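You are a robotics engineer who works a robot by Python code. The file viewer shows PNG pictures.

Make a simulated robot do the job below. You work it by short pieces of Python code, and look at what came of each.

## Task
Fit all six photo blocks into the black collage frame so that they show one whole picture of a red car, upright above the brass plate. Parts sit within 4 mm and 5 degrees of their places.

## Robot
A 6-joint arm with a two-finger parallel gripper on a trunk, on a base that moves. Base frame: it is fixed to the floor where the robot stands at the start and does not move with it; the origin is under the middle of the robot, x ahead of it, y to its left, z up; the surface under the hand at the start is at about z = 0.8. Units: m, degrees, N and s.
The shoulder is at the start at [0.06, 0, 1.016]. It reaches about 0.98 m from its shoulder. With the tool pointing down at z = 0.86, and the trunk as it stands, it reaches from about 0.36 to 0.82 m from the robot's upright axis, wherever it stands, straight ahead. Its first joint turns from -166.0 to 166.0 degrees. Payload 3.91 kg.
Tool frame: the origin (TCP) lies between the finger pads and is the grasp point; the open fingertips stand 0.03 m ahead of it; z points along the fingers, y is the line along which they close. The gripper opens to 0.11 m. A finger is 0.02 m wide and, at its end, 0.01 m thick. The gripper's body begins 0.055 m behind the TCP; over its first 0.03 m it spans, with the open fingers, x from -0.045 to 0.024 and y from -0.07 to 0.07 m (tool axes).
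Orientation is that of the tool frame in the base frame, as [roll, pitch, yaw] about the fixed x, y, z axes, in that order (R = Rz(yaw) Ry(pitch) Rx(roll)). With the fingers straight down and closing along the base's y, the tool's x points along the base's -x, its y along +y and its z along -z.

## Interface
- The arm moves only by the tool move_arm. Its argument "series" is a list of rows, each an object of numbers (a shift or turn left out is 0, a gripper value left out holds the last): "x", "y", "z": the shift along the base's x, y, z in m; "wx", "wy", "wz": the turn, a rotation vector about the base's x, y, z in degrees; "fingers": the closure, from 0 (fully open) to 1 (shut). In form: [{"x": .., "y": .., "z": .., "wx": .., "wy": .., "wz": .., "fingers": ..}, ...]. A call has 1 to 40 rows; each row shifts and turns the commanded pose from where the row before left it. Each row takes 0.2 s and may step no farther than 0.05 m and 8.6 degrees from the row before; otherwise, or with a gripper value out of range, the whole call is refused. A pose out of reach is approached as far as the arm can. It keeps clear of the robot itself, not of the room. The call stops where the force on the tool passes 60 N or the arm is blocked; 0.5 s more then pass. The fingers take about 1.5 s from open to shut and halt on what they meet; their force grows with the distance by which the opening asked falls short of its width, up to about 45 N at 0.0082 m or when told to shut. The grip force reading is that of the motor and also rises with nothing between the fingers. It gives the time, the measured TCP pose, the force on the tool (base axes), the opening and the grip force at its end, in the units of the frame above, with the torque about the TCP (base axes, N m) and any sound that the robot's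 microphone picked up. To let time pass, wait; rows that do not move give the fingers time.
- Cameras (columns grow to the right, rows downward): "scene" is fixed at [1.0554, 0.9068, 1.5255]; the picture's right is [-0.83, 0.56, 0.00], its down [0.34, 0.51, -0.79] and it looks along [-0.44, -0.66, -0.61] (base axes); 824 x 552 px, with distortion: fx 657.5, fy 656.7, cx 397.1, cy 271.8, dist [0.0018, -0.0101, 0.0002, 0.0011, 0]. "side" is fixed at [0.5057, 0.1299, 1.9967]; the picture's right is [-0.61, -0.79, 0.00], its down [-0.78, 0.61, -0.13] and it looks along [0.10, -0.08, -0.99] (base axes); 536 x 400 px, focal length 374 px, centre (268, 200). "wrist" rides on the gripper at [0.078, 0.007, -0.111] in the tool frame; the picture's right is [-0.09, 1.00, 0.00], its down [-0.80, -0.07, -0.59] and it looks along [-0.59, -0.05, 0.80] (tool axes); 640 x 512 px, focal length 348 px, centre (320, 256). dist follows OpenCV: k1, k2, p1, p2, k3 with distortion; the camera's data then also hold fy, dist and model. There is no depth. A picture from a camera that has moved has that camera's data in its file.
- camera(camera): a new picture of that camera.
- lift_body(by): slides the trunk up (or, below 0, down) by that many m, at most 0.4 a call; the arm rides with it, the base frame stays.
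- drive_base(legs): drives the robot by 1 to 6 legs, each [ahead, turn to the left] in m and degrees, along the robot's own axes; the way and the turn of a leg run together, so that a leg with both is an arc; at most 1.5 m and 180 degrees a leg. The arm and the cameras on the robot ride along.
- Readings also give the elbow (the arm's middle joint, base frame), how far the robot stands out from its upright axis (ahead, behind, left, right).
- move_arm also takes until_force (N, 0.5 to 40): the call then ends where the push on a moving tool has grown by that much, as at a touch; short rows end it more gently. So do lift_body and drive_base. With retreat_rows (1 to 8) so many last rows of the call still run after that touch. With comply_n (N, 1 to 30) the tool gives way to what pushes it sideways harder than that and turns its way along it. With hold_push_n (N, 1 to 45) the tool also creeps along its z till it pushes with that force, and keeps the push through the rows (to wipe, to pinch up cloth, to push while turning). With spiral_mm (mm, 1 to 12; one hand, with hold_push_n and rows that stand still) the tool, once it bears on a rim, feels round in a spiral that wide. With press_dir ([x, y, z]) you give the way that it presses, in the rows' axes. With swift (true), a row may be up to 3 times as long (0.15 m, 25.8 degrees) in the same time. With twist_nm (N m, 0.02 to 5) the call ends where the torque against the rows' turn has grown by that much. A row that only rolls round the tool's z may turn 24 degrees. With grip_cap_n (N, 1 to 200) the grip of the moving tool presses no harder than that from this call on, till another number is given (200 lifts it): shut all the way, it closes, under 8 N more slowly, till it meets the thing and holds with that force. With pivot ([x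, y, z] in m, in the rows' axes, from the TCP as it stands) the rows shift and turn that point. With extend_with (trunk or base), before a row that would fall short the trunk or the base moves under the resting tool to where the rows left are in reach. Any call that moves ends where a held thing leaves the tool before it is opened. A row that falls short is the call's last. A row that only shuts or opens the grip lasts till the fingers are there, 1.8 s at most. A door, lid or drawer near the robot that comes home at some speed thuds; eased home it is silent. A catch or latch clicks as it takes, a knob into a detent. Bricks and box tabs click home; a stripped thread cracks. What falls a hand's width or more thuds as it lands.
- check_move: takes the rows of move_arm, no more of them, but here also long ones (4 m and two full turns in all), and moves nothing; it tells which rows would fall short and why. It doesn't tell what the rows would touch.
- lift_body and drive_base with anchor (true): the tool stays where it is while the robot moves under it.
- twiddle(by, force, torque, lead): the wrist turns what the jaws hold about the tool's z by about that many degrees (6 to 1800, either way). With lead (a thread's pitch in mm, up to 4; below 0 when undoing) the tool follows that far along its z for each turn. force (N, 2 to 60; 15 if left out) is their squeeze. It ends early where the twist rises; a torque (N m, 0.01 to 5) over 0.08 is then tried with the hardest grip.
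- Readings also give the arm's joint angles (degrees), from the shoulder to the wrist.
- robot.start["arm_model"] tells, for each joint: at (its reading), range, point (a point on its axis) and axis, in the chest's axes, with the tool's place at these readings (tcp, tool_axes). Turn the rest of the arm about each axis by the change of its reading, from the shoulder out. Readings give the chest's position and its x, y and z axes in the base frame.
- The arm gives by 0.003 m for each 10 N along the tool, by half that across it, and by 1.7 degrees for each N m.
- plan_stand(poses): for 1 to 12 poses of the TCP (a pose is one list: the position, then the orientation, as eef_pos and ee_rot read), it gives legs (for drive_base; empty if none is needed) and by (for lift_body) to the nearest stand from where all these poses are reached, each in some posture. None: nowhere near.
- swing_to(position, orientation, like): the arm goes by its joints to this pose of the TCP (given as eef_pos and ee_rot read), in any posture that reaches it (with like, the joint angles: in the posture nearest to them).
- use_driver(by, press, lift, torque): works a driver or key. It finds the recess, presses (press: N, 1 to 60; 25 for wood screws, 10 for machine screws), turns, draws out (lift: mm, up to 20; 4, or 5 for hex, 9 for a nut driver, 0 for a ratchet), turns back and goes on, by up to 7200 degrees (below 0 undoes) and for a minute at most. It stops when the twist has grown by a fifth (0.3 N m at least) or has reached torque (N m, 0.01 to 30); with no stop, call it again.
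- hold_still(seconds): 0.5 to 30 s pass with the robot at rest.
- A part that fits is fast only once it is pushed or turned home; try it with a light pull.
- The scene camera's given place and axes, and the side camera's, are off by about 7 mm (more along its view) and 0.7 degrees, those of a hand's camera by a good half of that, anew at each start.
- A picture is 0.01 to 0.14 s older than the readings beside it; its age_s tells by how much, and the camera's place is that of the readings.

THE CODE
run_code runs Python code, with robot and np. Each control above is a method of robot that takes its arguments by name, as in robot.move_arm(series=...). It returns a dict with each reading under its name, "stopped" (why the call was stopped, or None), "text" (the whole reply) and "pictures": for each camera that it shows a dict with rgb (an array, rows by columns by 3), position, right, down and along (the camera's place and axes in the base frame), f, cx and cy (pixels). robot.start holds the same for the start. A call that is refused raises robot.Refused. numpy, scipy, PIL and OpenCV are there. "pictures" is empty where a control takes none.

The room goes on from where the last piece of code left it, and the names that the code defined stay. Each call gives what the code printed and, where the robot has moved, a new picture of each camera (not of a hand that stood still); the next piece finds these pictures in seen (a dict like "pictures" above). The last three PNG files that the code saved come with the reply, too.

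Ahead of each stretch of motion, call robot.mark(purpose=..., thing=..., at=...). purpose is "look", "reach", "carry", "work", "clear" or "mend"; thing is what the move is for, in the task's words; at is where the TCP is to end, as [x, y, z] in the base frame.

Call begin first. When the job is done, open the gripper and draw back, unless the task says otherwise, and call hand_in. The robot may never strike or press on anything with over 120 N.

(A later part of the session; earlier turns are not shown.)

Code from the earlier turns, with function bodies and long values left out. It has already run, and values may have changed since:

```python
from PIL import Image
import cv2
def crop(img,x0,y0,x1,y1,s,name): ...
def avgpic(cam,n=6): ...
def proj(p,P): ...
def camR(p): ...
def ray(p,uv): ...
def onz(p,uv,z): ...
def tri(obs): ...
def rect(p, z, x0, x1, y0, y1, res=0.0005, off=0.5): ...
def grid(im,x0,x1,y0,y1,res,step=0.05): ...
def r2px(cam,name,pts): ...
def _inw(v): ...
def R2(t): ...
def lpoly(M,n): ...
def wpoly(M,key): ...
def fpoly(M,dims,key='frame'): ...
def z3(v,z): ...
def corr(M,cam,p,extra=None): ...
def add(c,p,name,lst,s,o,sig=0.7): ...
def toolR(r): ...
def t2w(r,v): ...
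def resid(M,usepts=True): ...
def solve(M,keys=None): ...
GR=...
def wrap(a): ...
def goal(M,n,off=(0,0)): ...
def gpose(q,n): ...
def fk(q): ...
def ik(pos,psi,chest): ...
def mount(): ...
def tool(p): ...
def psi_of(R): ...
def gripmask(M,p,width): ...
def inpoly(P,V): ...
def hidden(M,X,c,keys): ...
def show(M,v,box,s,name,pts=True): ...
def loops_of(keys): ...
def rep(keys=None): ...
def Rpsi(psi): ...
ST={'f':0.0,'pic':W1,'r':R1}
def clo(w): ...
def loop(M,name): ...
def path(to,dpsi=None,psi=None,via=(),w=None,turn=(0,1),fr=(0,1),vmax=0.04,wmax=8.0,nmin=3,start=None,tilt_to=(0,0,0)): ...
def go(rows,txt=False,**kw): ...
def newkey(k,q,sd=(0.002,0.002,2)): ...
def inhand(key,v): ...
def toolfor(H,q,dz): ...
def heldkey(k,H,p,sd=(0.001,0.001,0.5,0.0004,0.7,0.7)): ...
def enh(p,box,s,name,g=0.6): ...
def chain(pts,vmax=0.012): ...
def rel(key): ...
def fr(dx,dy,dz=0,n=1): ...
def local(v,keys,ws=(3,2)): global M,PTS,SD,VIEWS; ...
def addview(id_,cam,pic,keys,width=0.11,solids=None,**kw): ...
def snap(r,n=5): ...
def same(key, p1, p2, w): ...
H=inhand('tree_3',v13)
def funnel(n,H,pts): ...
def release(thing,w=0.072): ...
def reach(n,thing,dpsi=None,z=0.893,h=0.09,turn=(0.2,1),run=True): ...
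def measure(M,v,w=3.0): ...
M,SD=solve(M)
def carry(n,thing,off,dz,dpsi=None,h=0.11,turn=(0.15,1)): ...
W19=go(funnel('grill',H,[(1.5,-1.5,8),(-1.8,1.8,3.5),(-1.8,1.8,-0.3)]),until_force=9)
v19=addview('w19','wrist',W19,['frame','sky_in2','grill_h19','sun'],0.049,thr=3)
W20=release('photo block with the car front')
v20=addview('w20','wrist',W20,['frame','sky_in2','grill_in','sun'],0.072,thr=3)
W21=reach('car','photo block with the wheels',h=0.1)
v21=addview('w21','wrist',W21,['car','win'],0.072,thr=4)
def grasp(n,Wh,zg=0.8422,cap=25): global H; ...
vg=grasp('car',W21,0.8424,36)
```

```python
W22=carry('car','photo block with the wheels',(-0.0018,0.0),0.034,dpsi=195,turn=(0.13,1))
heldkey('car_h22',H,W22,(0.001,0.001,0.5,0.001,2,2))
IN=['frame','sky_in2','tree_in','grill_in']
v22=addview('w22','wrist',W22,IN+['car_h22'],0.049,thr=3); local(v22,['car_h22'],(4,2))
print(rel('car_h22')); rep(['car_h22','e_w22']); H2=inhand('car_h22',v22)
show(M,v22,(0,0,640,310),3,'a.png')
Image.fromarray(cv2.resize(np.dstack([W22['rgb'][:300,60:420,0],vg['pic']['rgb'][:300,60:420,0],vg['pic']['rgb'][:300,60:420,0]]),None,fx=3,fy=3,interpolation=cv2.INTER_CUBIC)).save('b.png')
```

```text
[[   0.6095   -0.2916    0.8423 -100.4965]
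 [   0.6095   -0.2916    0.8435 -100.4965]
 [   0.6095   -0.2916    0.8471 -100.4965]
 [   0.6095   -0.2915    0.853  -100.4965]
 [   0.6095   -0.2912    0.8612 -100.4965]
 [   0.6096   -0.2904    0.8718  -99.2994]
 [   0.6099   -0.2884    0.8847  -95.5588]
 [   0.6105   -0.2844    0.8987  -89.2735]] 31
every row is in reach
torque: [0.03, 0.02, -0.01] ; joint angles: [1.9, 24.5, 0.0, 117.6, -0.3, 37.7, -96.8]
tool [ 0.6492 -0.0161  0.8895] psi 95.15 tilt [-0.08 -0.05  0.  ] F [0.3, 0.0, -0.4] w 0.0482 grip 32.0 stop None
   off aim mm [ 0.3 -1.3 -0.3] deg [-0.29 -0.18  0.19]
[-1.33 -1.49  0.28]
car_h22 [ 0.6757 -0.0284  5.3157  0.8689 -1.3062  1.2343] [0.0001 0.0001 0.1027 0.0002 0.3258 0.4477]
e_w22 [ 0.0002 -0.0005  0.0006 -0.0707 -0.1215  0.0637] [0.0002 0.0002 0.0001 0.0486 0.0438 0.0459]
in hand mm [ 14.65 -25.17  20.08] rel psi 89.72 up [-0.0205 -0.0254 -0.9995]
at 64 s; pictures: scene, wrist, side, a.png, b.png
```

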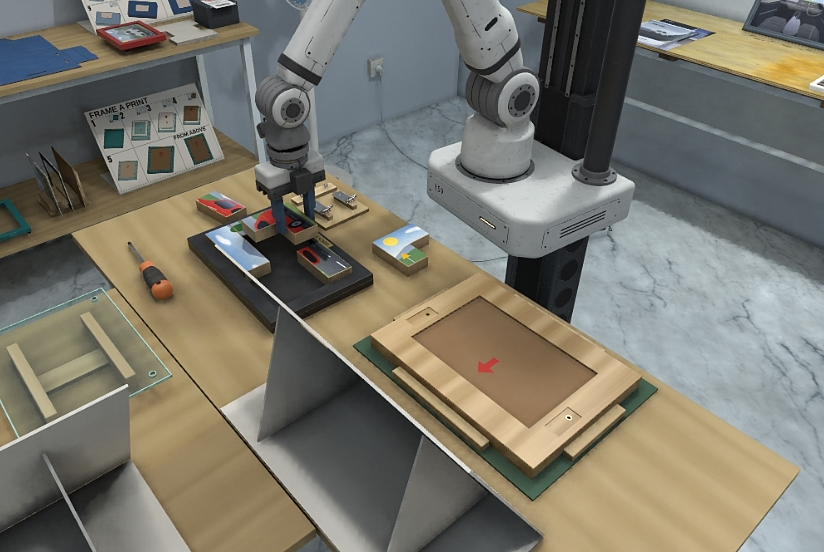

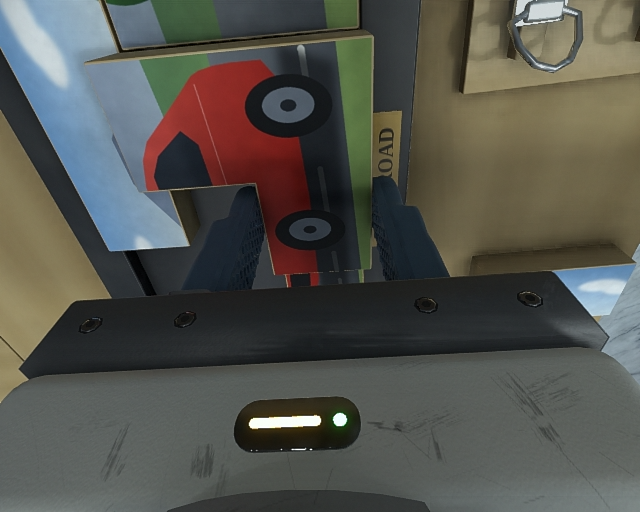

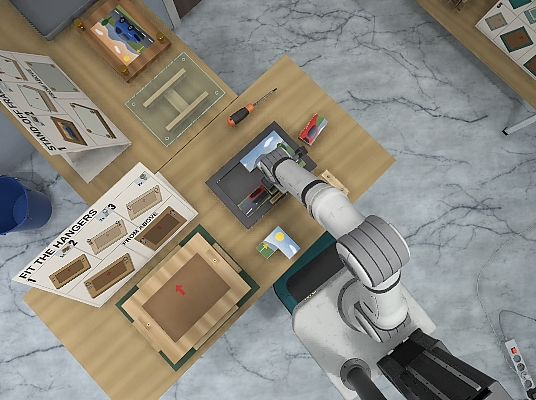

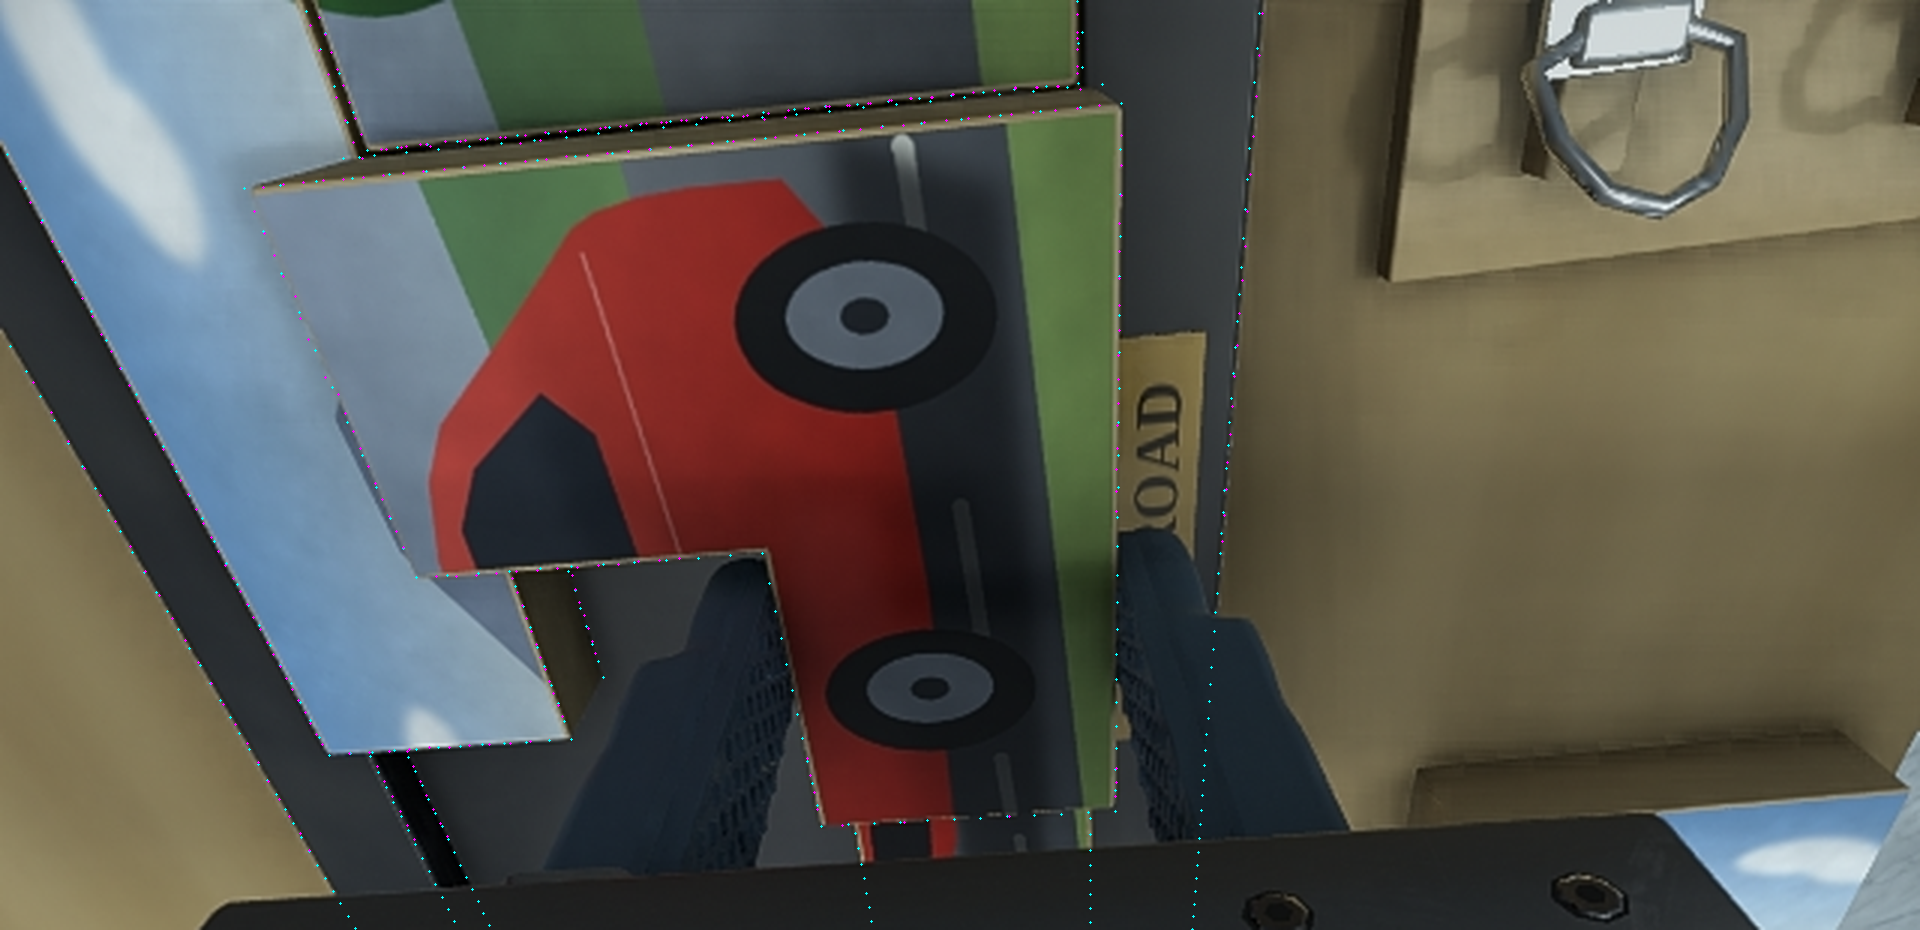

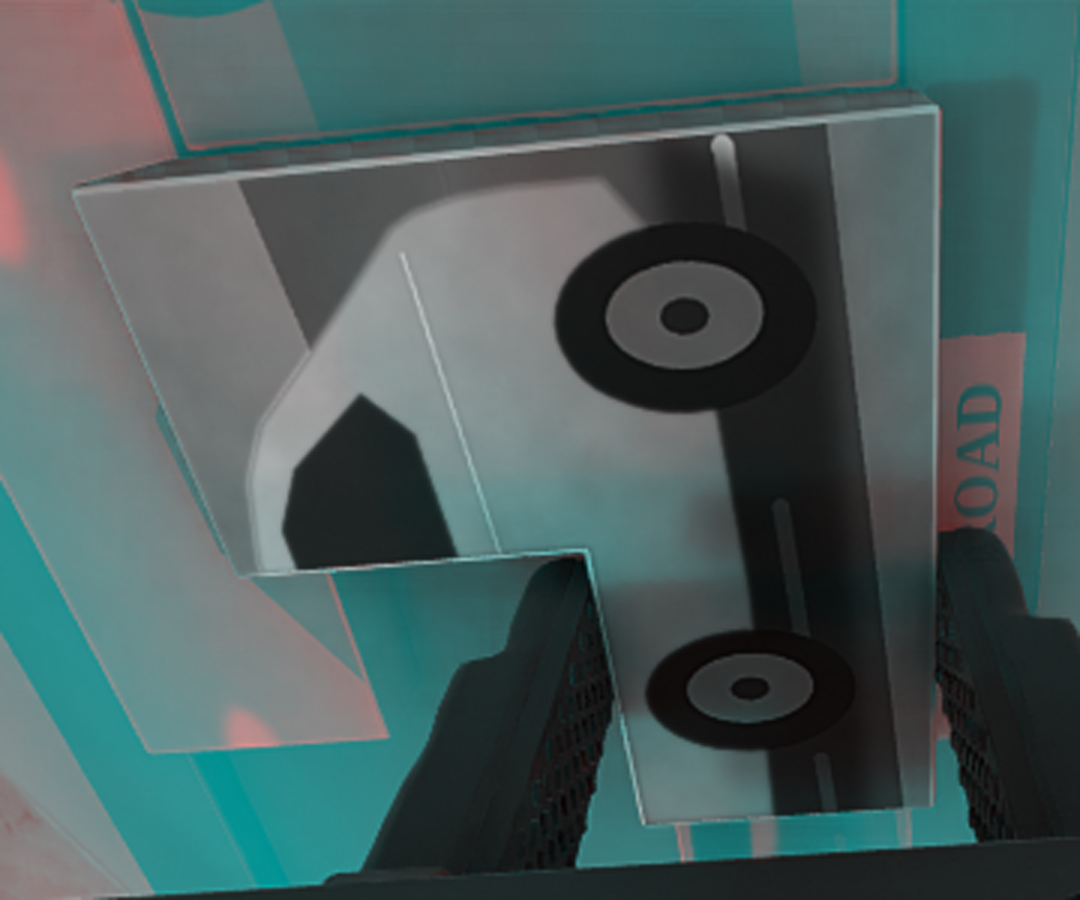

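```python
W23=go(funnel('car',H,[(-1.8,0.4,27),(-1.8,0.3,20.5),(0.5,0,15.5),(0.5,0,7)]),until_force=4)
if not ST['r']['stopped']:
    W23=go(funnel('car',H,[(-1.7,-1.8,3.5),(-1.7,-1.8,-0.3)]),until_force=9)
heldkey('car_h23',H,W23,(0.001,0.001,0.5,0.0004,0.3,0.3))
v23=addview('w23','wrist',W23,IN+['car_h23'],0.049,thr=3); v23['loops']=[l for l in v23['loops'] if l[1]!='b']; local(v23,['car_h23'],(3,2))
print(rel('car_h23')); rep(['car_h23','e_w23']); inhand('car_h23',v23)
show(M,v23,(0,0,640,310),3,'a.png')
```

```text
torque: [0.05, 0.03, -0.03] ; joint angles: [1.9, 27.6, 0.0, 118.1, -0.3, 34.3, -96.6]
tool [ 0.6504 -0.0158  0.8622] psi 95.02 tilt [-0.19 -0.   -0.  ] F [-0.6, 1.2, -0.4] w 0.0482 grip 32.9 stop None
   off aim mm [-0.8 -1.3 -0.6] deg [-0.4  -0.13  0.06]
torque: [0.08, -0.01, -0.07] ; joint angles: [2.1, 28.4, 0.0, 118.1, 0.3, 33.7, -97.3]
tool [ 0.6516 -0.0159  0.856 ] psi 94.86 tilt [0.33 0.3  0.  ] F [1.0, 3.5, 0.5] w 0.0482 grip 32.7 stop None
   off aim mm [2.4 0.7 0.5] deg [ 0.12  0.17 -0.1 ]
[-0.73 -1.27 -0.13]
car_h23 [ 0.6763 -0.0281  4.9057  0.8348  0.0723  0.2357] [0.0001 0.0001 0.0968 0.0002 0.2127 0.2214]
e_w23 [ 0.0015 -0.0003  0.0001 -0.0291 -0.0496 -0.0006] [0.0001 0.0001 0.0001 0.051  0.0447 0.0511]
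in hand mm [ 14.35 -25.01  20.79] rel psi 89.93 up [-0.0051 -0.0001 -1.    ]
at 67 s; pictures: scene, wrist, side, a.png
```

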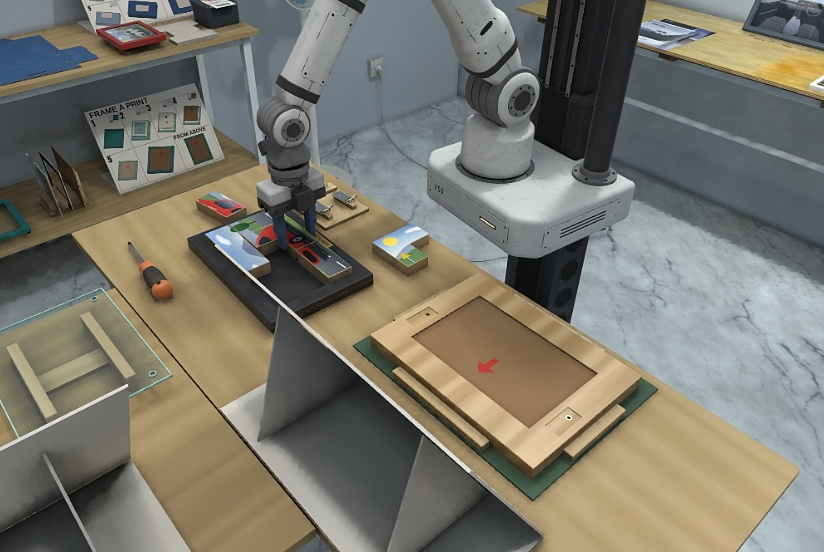

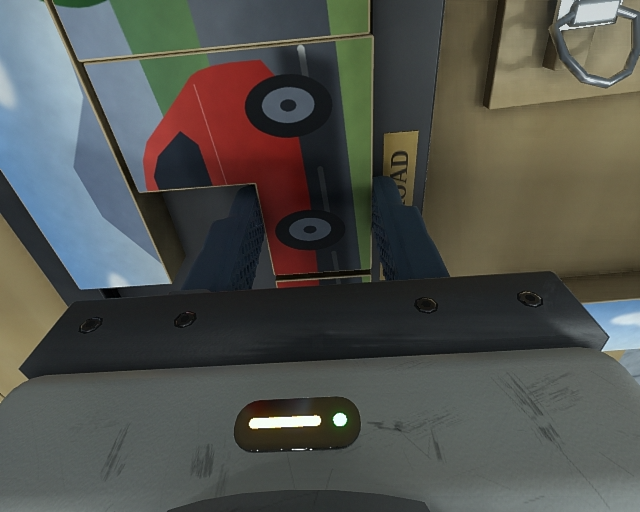

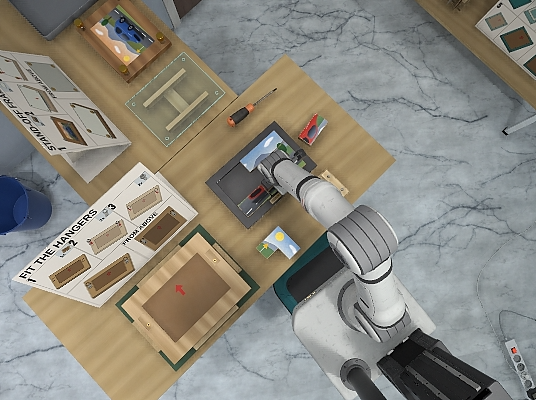

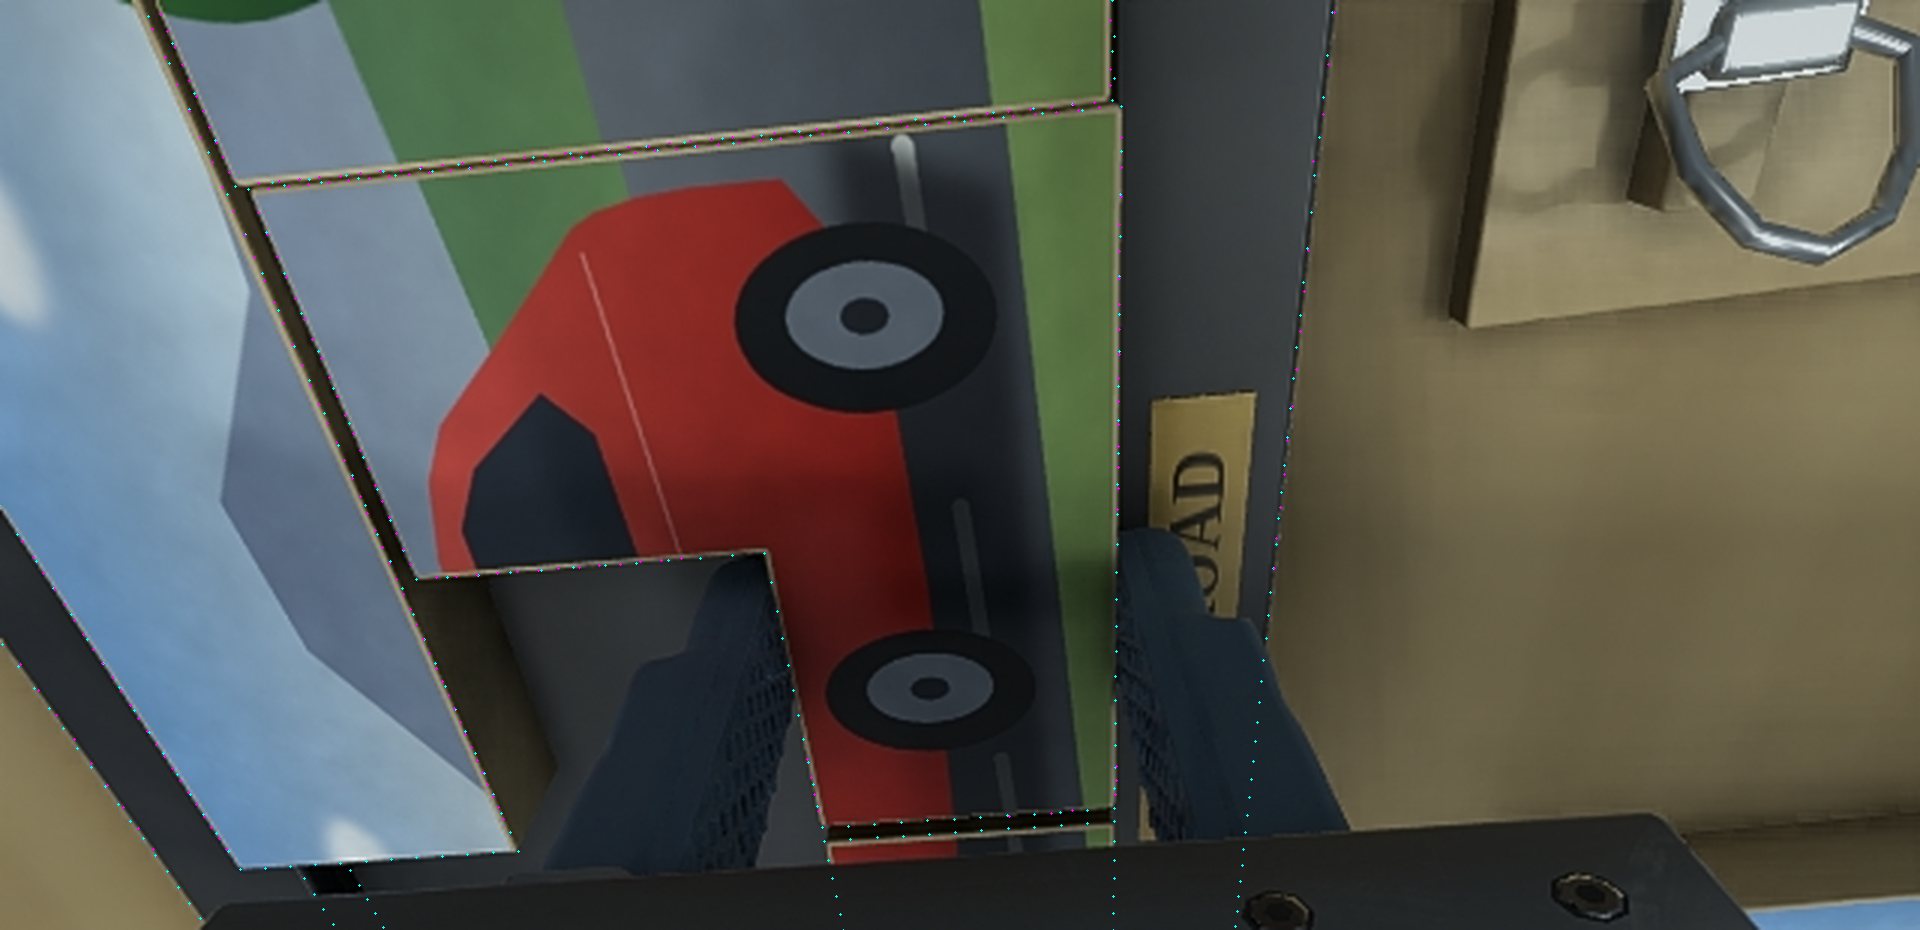

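```python
W24=release('photo block with the wheels')
newkey('car_in',M['car_h23'][:3]); IN.append('car_in')
def nob(v): v['loops']=[l for l in v['loops'] if l[1]!='b']; return v
v24=nob(addview('w24','wrist',W24,list(IN),0.072,thr=3)); local(v24,['car_in'],(3,2)); print(rel('car_in'))
for g in (((0.025,-0.0155),90),((-0.0155,0.025),0)):
    GR['sun']=g; a,pa=gpose(M['sun'],'sun'); print(a,pa,ik([*a,0.843],pa,np.array([0.132,0,1.0162])))
    t0=ST['nom'][0]; T=np.r_[a,0.8424]
    print(robot.check_move(series=path(T,psi=pa,via=[t0+[0,0,0.12],T+[0,0,0.12]]))['text'])
```

```text
mean force: [0.75, 1.52, 1.19] ; torque: [0.04, -0.02, -0.02] ; joint angles: [2.2, 28.5, 0.0, 118.2, 0.3, 33.6, -97.4]
tool [ 0.6504 -0.017   0.8547] psi 94.85 tilt [0.24 0.31 0.  ] F [1.6, 1.3, 1.1] w 0.0723 grip 0.0 stop None
   off aim mm [ 0.7 -0.6 -0.9] deg [-0.01  0.13 -0.08]
[-0.97 -1.29 -0.19]
[0.4686 0.0755] 7.099338658960846 [-15.3  15.6 147.6  16.8   8.2   0.1]
would fall short: row 12 (row 12: joint 3 at its end (1 is at the shoulder); short by 0.009 m and 3.0 degrees; the last pose is in reach with the trunk moved by -0.05 m; with extend_with the robot looks for a place from which the rows are in reach)
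[0.5038 0.1207] -82.90066134103915 [-21.2  19.4 139.9  20.6 104.1   0.1]
every row is in reach
at 67 s; pictures: scene, wrist, side
```

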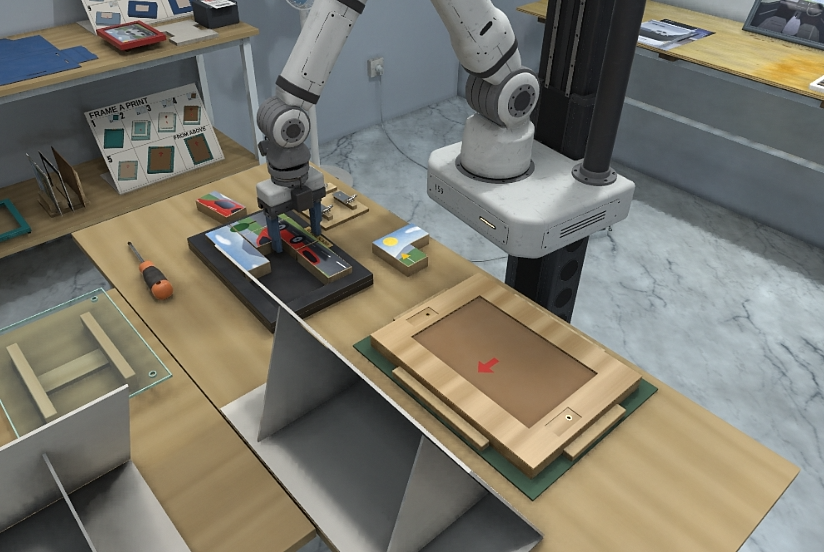

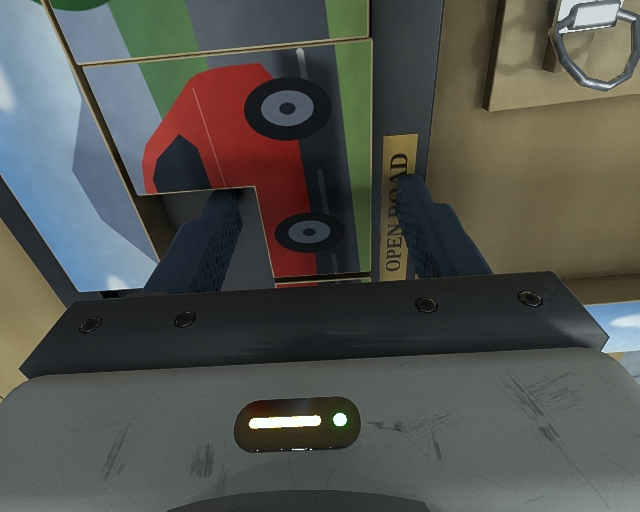

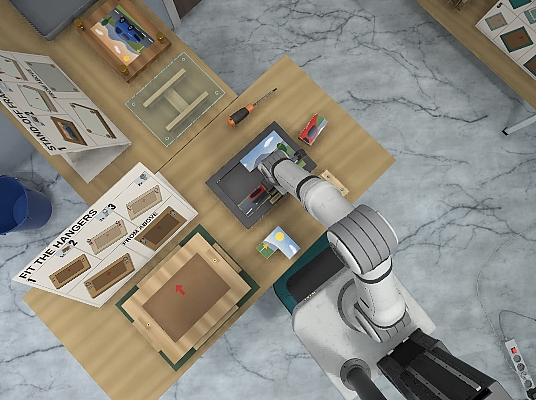

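```python
GR['sun']=((-0.0165,0.025),0)
W25=reach('sun','photo block with the sun',dpsi=-178,h=0.09,turn=(0.18,1))
v25=addview('w25','wrist',W25,['sun','frame','grill_in'],0.072,solids=IN+['sun'],thr=4); local(v25,['sun'],(5,3,2)); rep(['sun','e_w25'])
show(M,v25,(0,0,640,310),3,'a.png')
```

```text
[[ 0.6499 -0.0165  0.8554 94.9138]
 [ 0.6499 -0.0165  0.8564 94.9138]
 [ 0.6499 -0.0165  0.8592 94.9138]
 [ 0.6499 -0.0165  0.8638 94.9138]
 [ 0.6497 -0.0163  0.8704 94.9138]
 [ 0.6493 -0.0159  0.8787 94.9138]
 [ 0.6484 -0.0151  0.8889 94.413 ]
 [ 0.6465 -0.0132  0.8998 91.3522]] 30
every row is in reach
torque: [-0.02, 0.0, 0.01] ; joint angles: [-21.3, 11.6, 0.0, 138.5, 0.2, 30.0, 103.7]
tool [0.5038 0.1217 0.8933] psi -82.74 tilt [-0.06  0.08 -0.  ] F [-0.3, 1.2, -1.4] w 0.0724 grip 0.0 stop None
   off aim mm [ 0.2 -0.   0.3] deg [-0.06  0.08  0.17]
sun [  0.4803   0.1023 -83.046 ] [0.0002 0.0002 0.1728]
e_w25 [-0.0005 -0.0006  0.0004  0.0237 -0.0681 -0.0239] [0.0002 0.0002 0.0003 0.054  0.0508 0.0542]
at 74 s; pictures: scene, wrist, side, a.png
```

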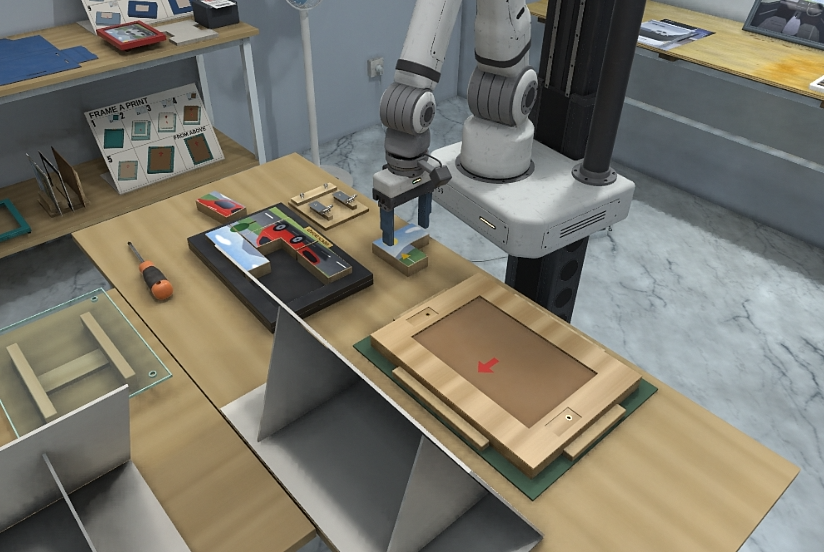

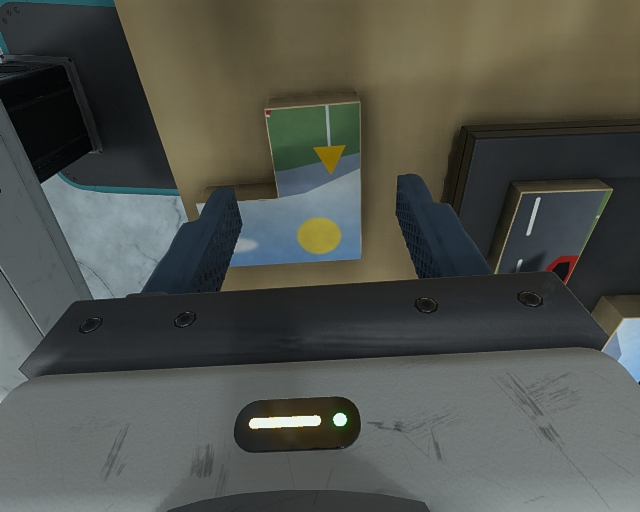

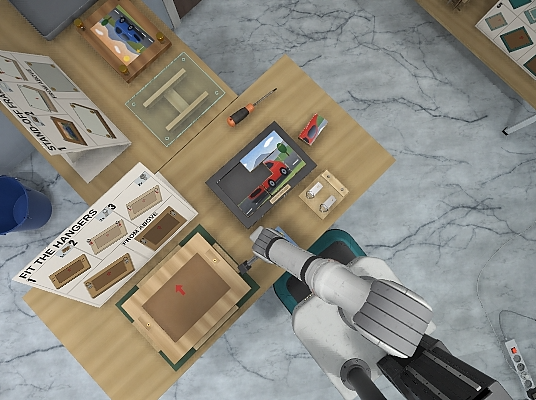

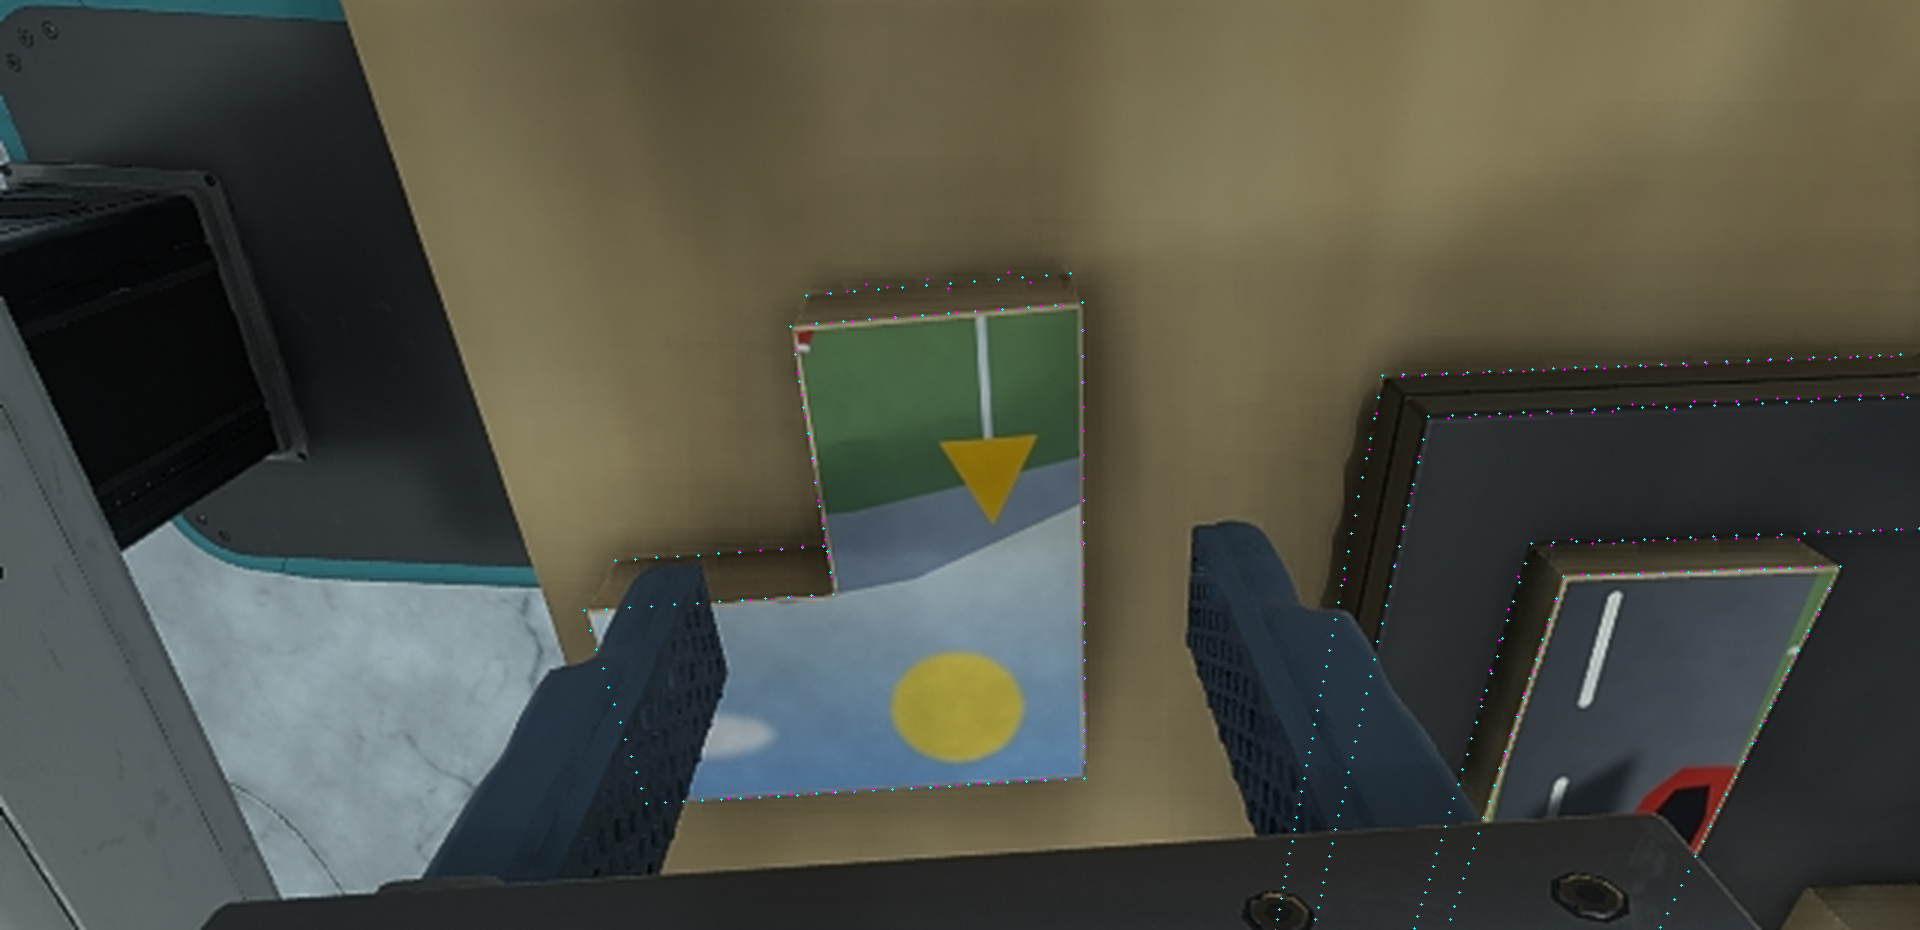

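```python
vg=grasp('sun',W25,0.8424,36)
```

```text
torque: [0.0, 0.0, -0.01] ; joint angles: [-21.2, 19.4, 0.0, 139.9, 0.3, 20.9, 103.6]
tool [0.5027 0.1222 0.8417] psi -82.61 tilt [-0.02  0.26  0.  ] F [-0.5, 0.0, 0.1] w 0.0724 grip 0.0 stop None
   off aim mm [-0.4  0.5 -0.7] deg [-0.02  0.26  0.44]
match 0.8852004462100824
mean force: [-0.1, -0.12, 0.18] ; torque: [-0.01, 0.01, 0.0] ; joint angles: [-21.2, 19.3, 0.0, 139.9, 0.2, 20.9, 103.6]
tool [0.5024 0.1212 0.8418] psi -82.66 tilt [0.05 0.17 0.  ] F [-0.9, -0.5, 1.1] w 0.0483 grip 32.5 stop None
   off aim mm [-0.5 -0.7 -0.4] deg [0.06 0.11 0.27]
in hand mm [-16.77 -24.99  21.3 ] rel psi 0.08 up [ 0.0008 -0.0031 -1.    ]
at 76 s; pictures: scene, wrist, side, a.png
```

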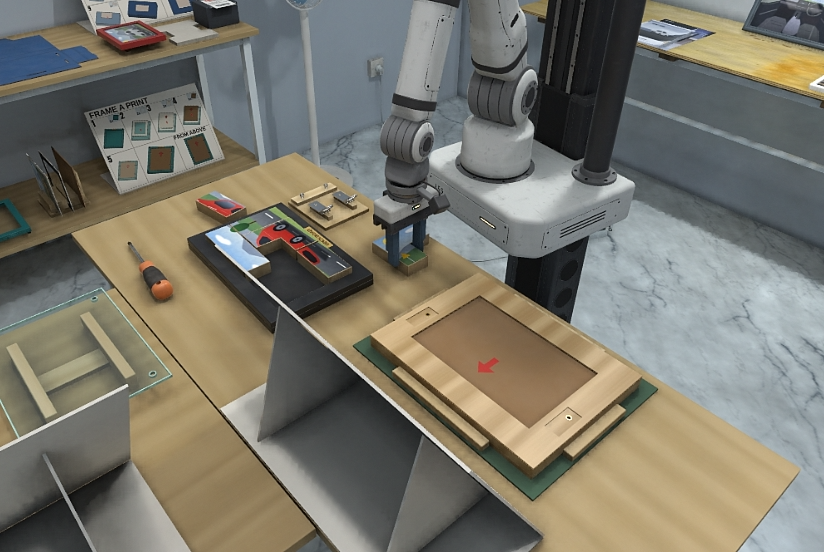

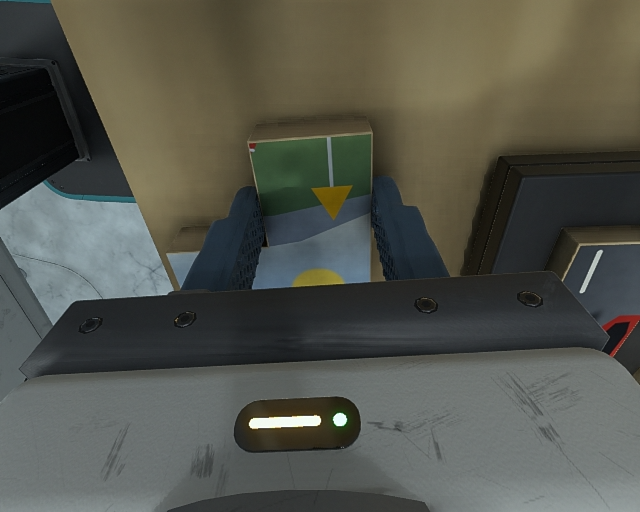

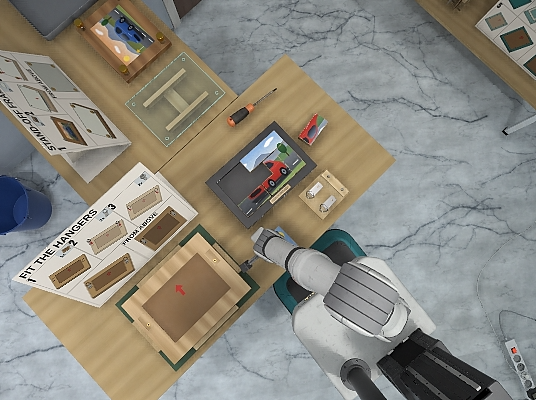

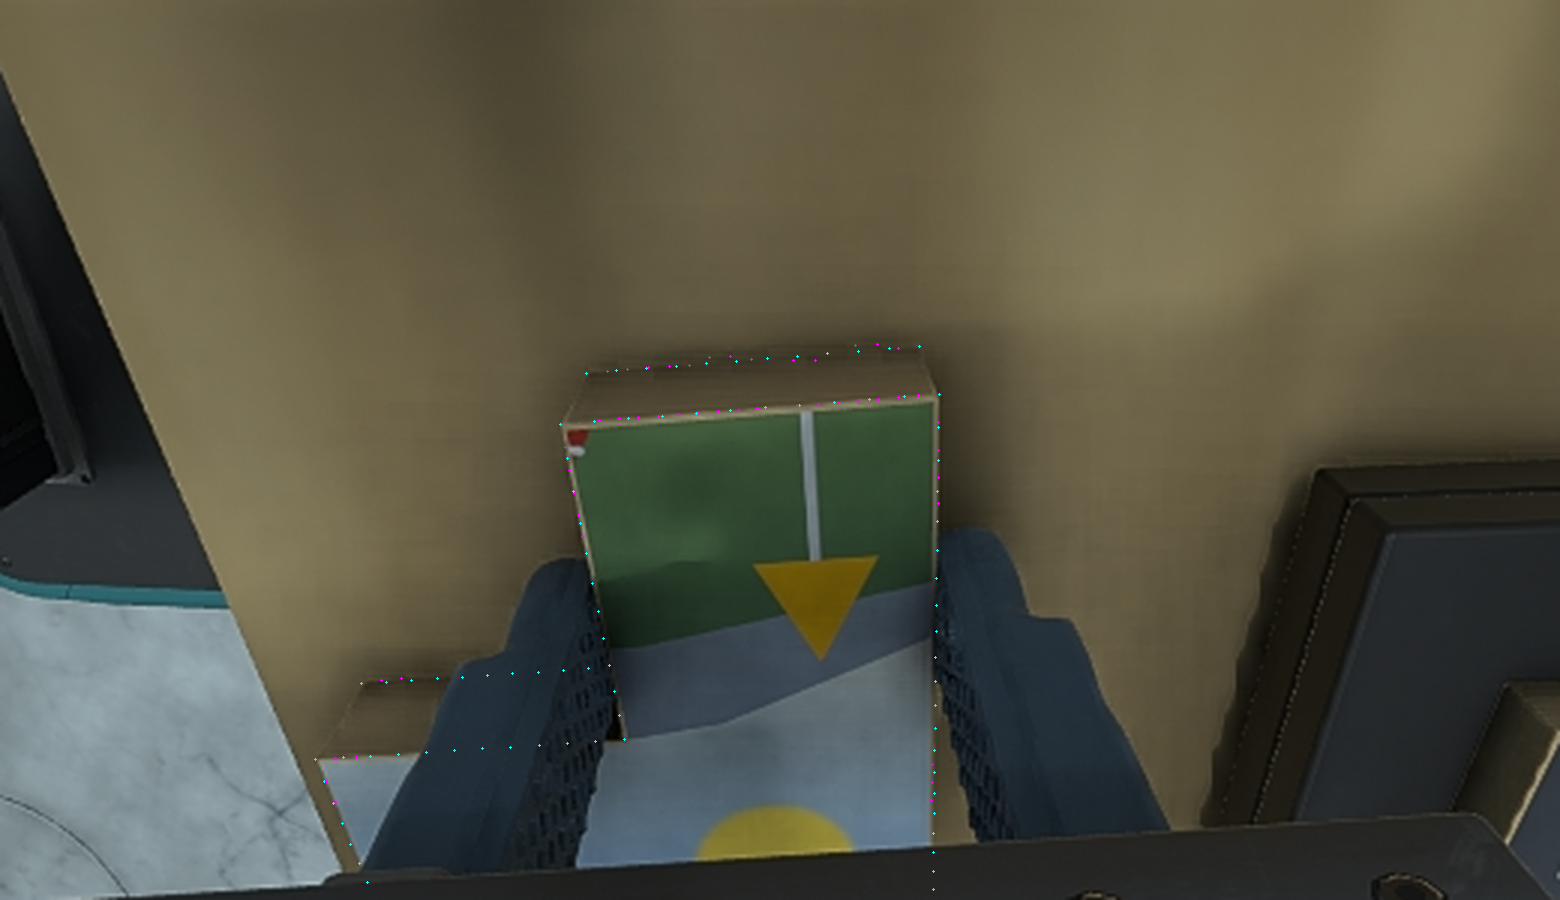

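```python
W26=carry('sun','photo block with the sun',(0.0015,0.0015),0.034,dpsi=88,turn=(0.15,1))
heldkey('sun_h26',H,W26,(0.001,0.001,0.5,0.0004,0.3,0.3))
v26=nob(addview('w26','wrist',W26,IN+['sun_h26'],0.049,thr=3)); local(v26,['sun_h26'],(3,2))
print(rel('sun_h26')); rep(['sun_h26','e_w26']); H2=inhand('sun_h26',v26)
show(M,v26,(0,0,640,310),3,'a.png')
Image.fromarray(cv2.resize(np.dstack([W26['rgb'][:300,60:420,0],vg['pic']['rgb'][:300,60:420,0],vg['pic']['rgb'][:300,60:420,0]]),None,fx=3,fy=3,interpolation=cv2.INTER_CUBIC)).save('b.png')
```

```text
[[  0.5029   0.1217   0.8421 -82.8676]
 [  0.5029   0.1217   0.8462 -82.8676]
 [  0.5031   0.1217   0.8583 -82.8676]
 [  0.5043   0.1216   0.8785 -81.426 ]
 [  0.5092   0.1211   0.9022 -75.1432]
 [  0.5212   0.1199   0.923  -67.3012]
 [  0.5412   0.1179   0.9362 -59.4592]
 [  0.5645   0.1157   0.9419 -51.6172]] 15
every row is in reach
torque: [0.0, 0.01, 0.02] ; joint angles: [-11.3, 31.0, 0.0, 105.7, -0.1, 43.6, 6.3]
tool [0.7016 0.1013 0.8908] psi 5.09 tilt [-0.23  0.29  0.  ] F [0.5, 0.5, -1.4] w 0.0483 grip 32.8 stop None
   off aim mm [ 1.3 -1.1  0.7] deg [-0.05  0.26 -0.03]
[ 2.36  0.57 -0.14]
sun_h26 [0.7202 0.078  4.8988 0.8686 0.2812 0.3654] [0.0002 0.0001 0.1461 0.0003 0.2436 0.2636]
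e_w26 [ 0.0001 -0.0007  0.001   0.0567  0.058   0.1507] [0.0002 0.0002 0.0001 0.0532 0.0495 0.0479]
in hand mm [-16.66 -24.98  20.89] rel psi 0.11 up [ 0.0002 -0.0066 -1.    ]
at 80 s; pictures: scene, wrist, side, a.png, b.png
```

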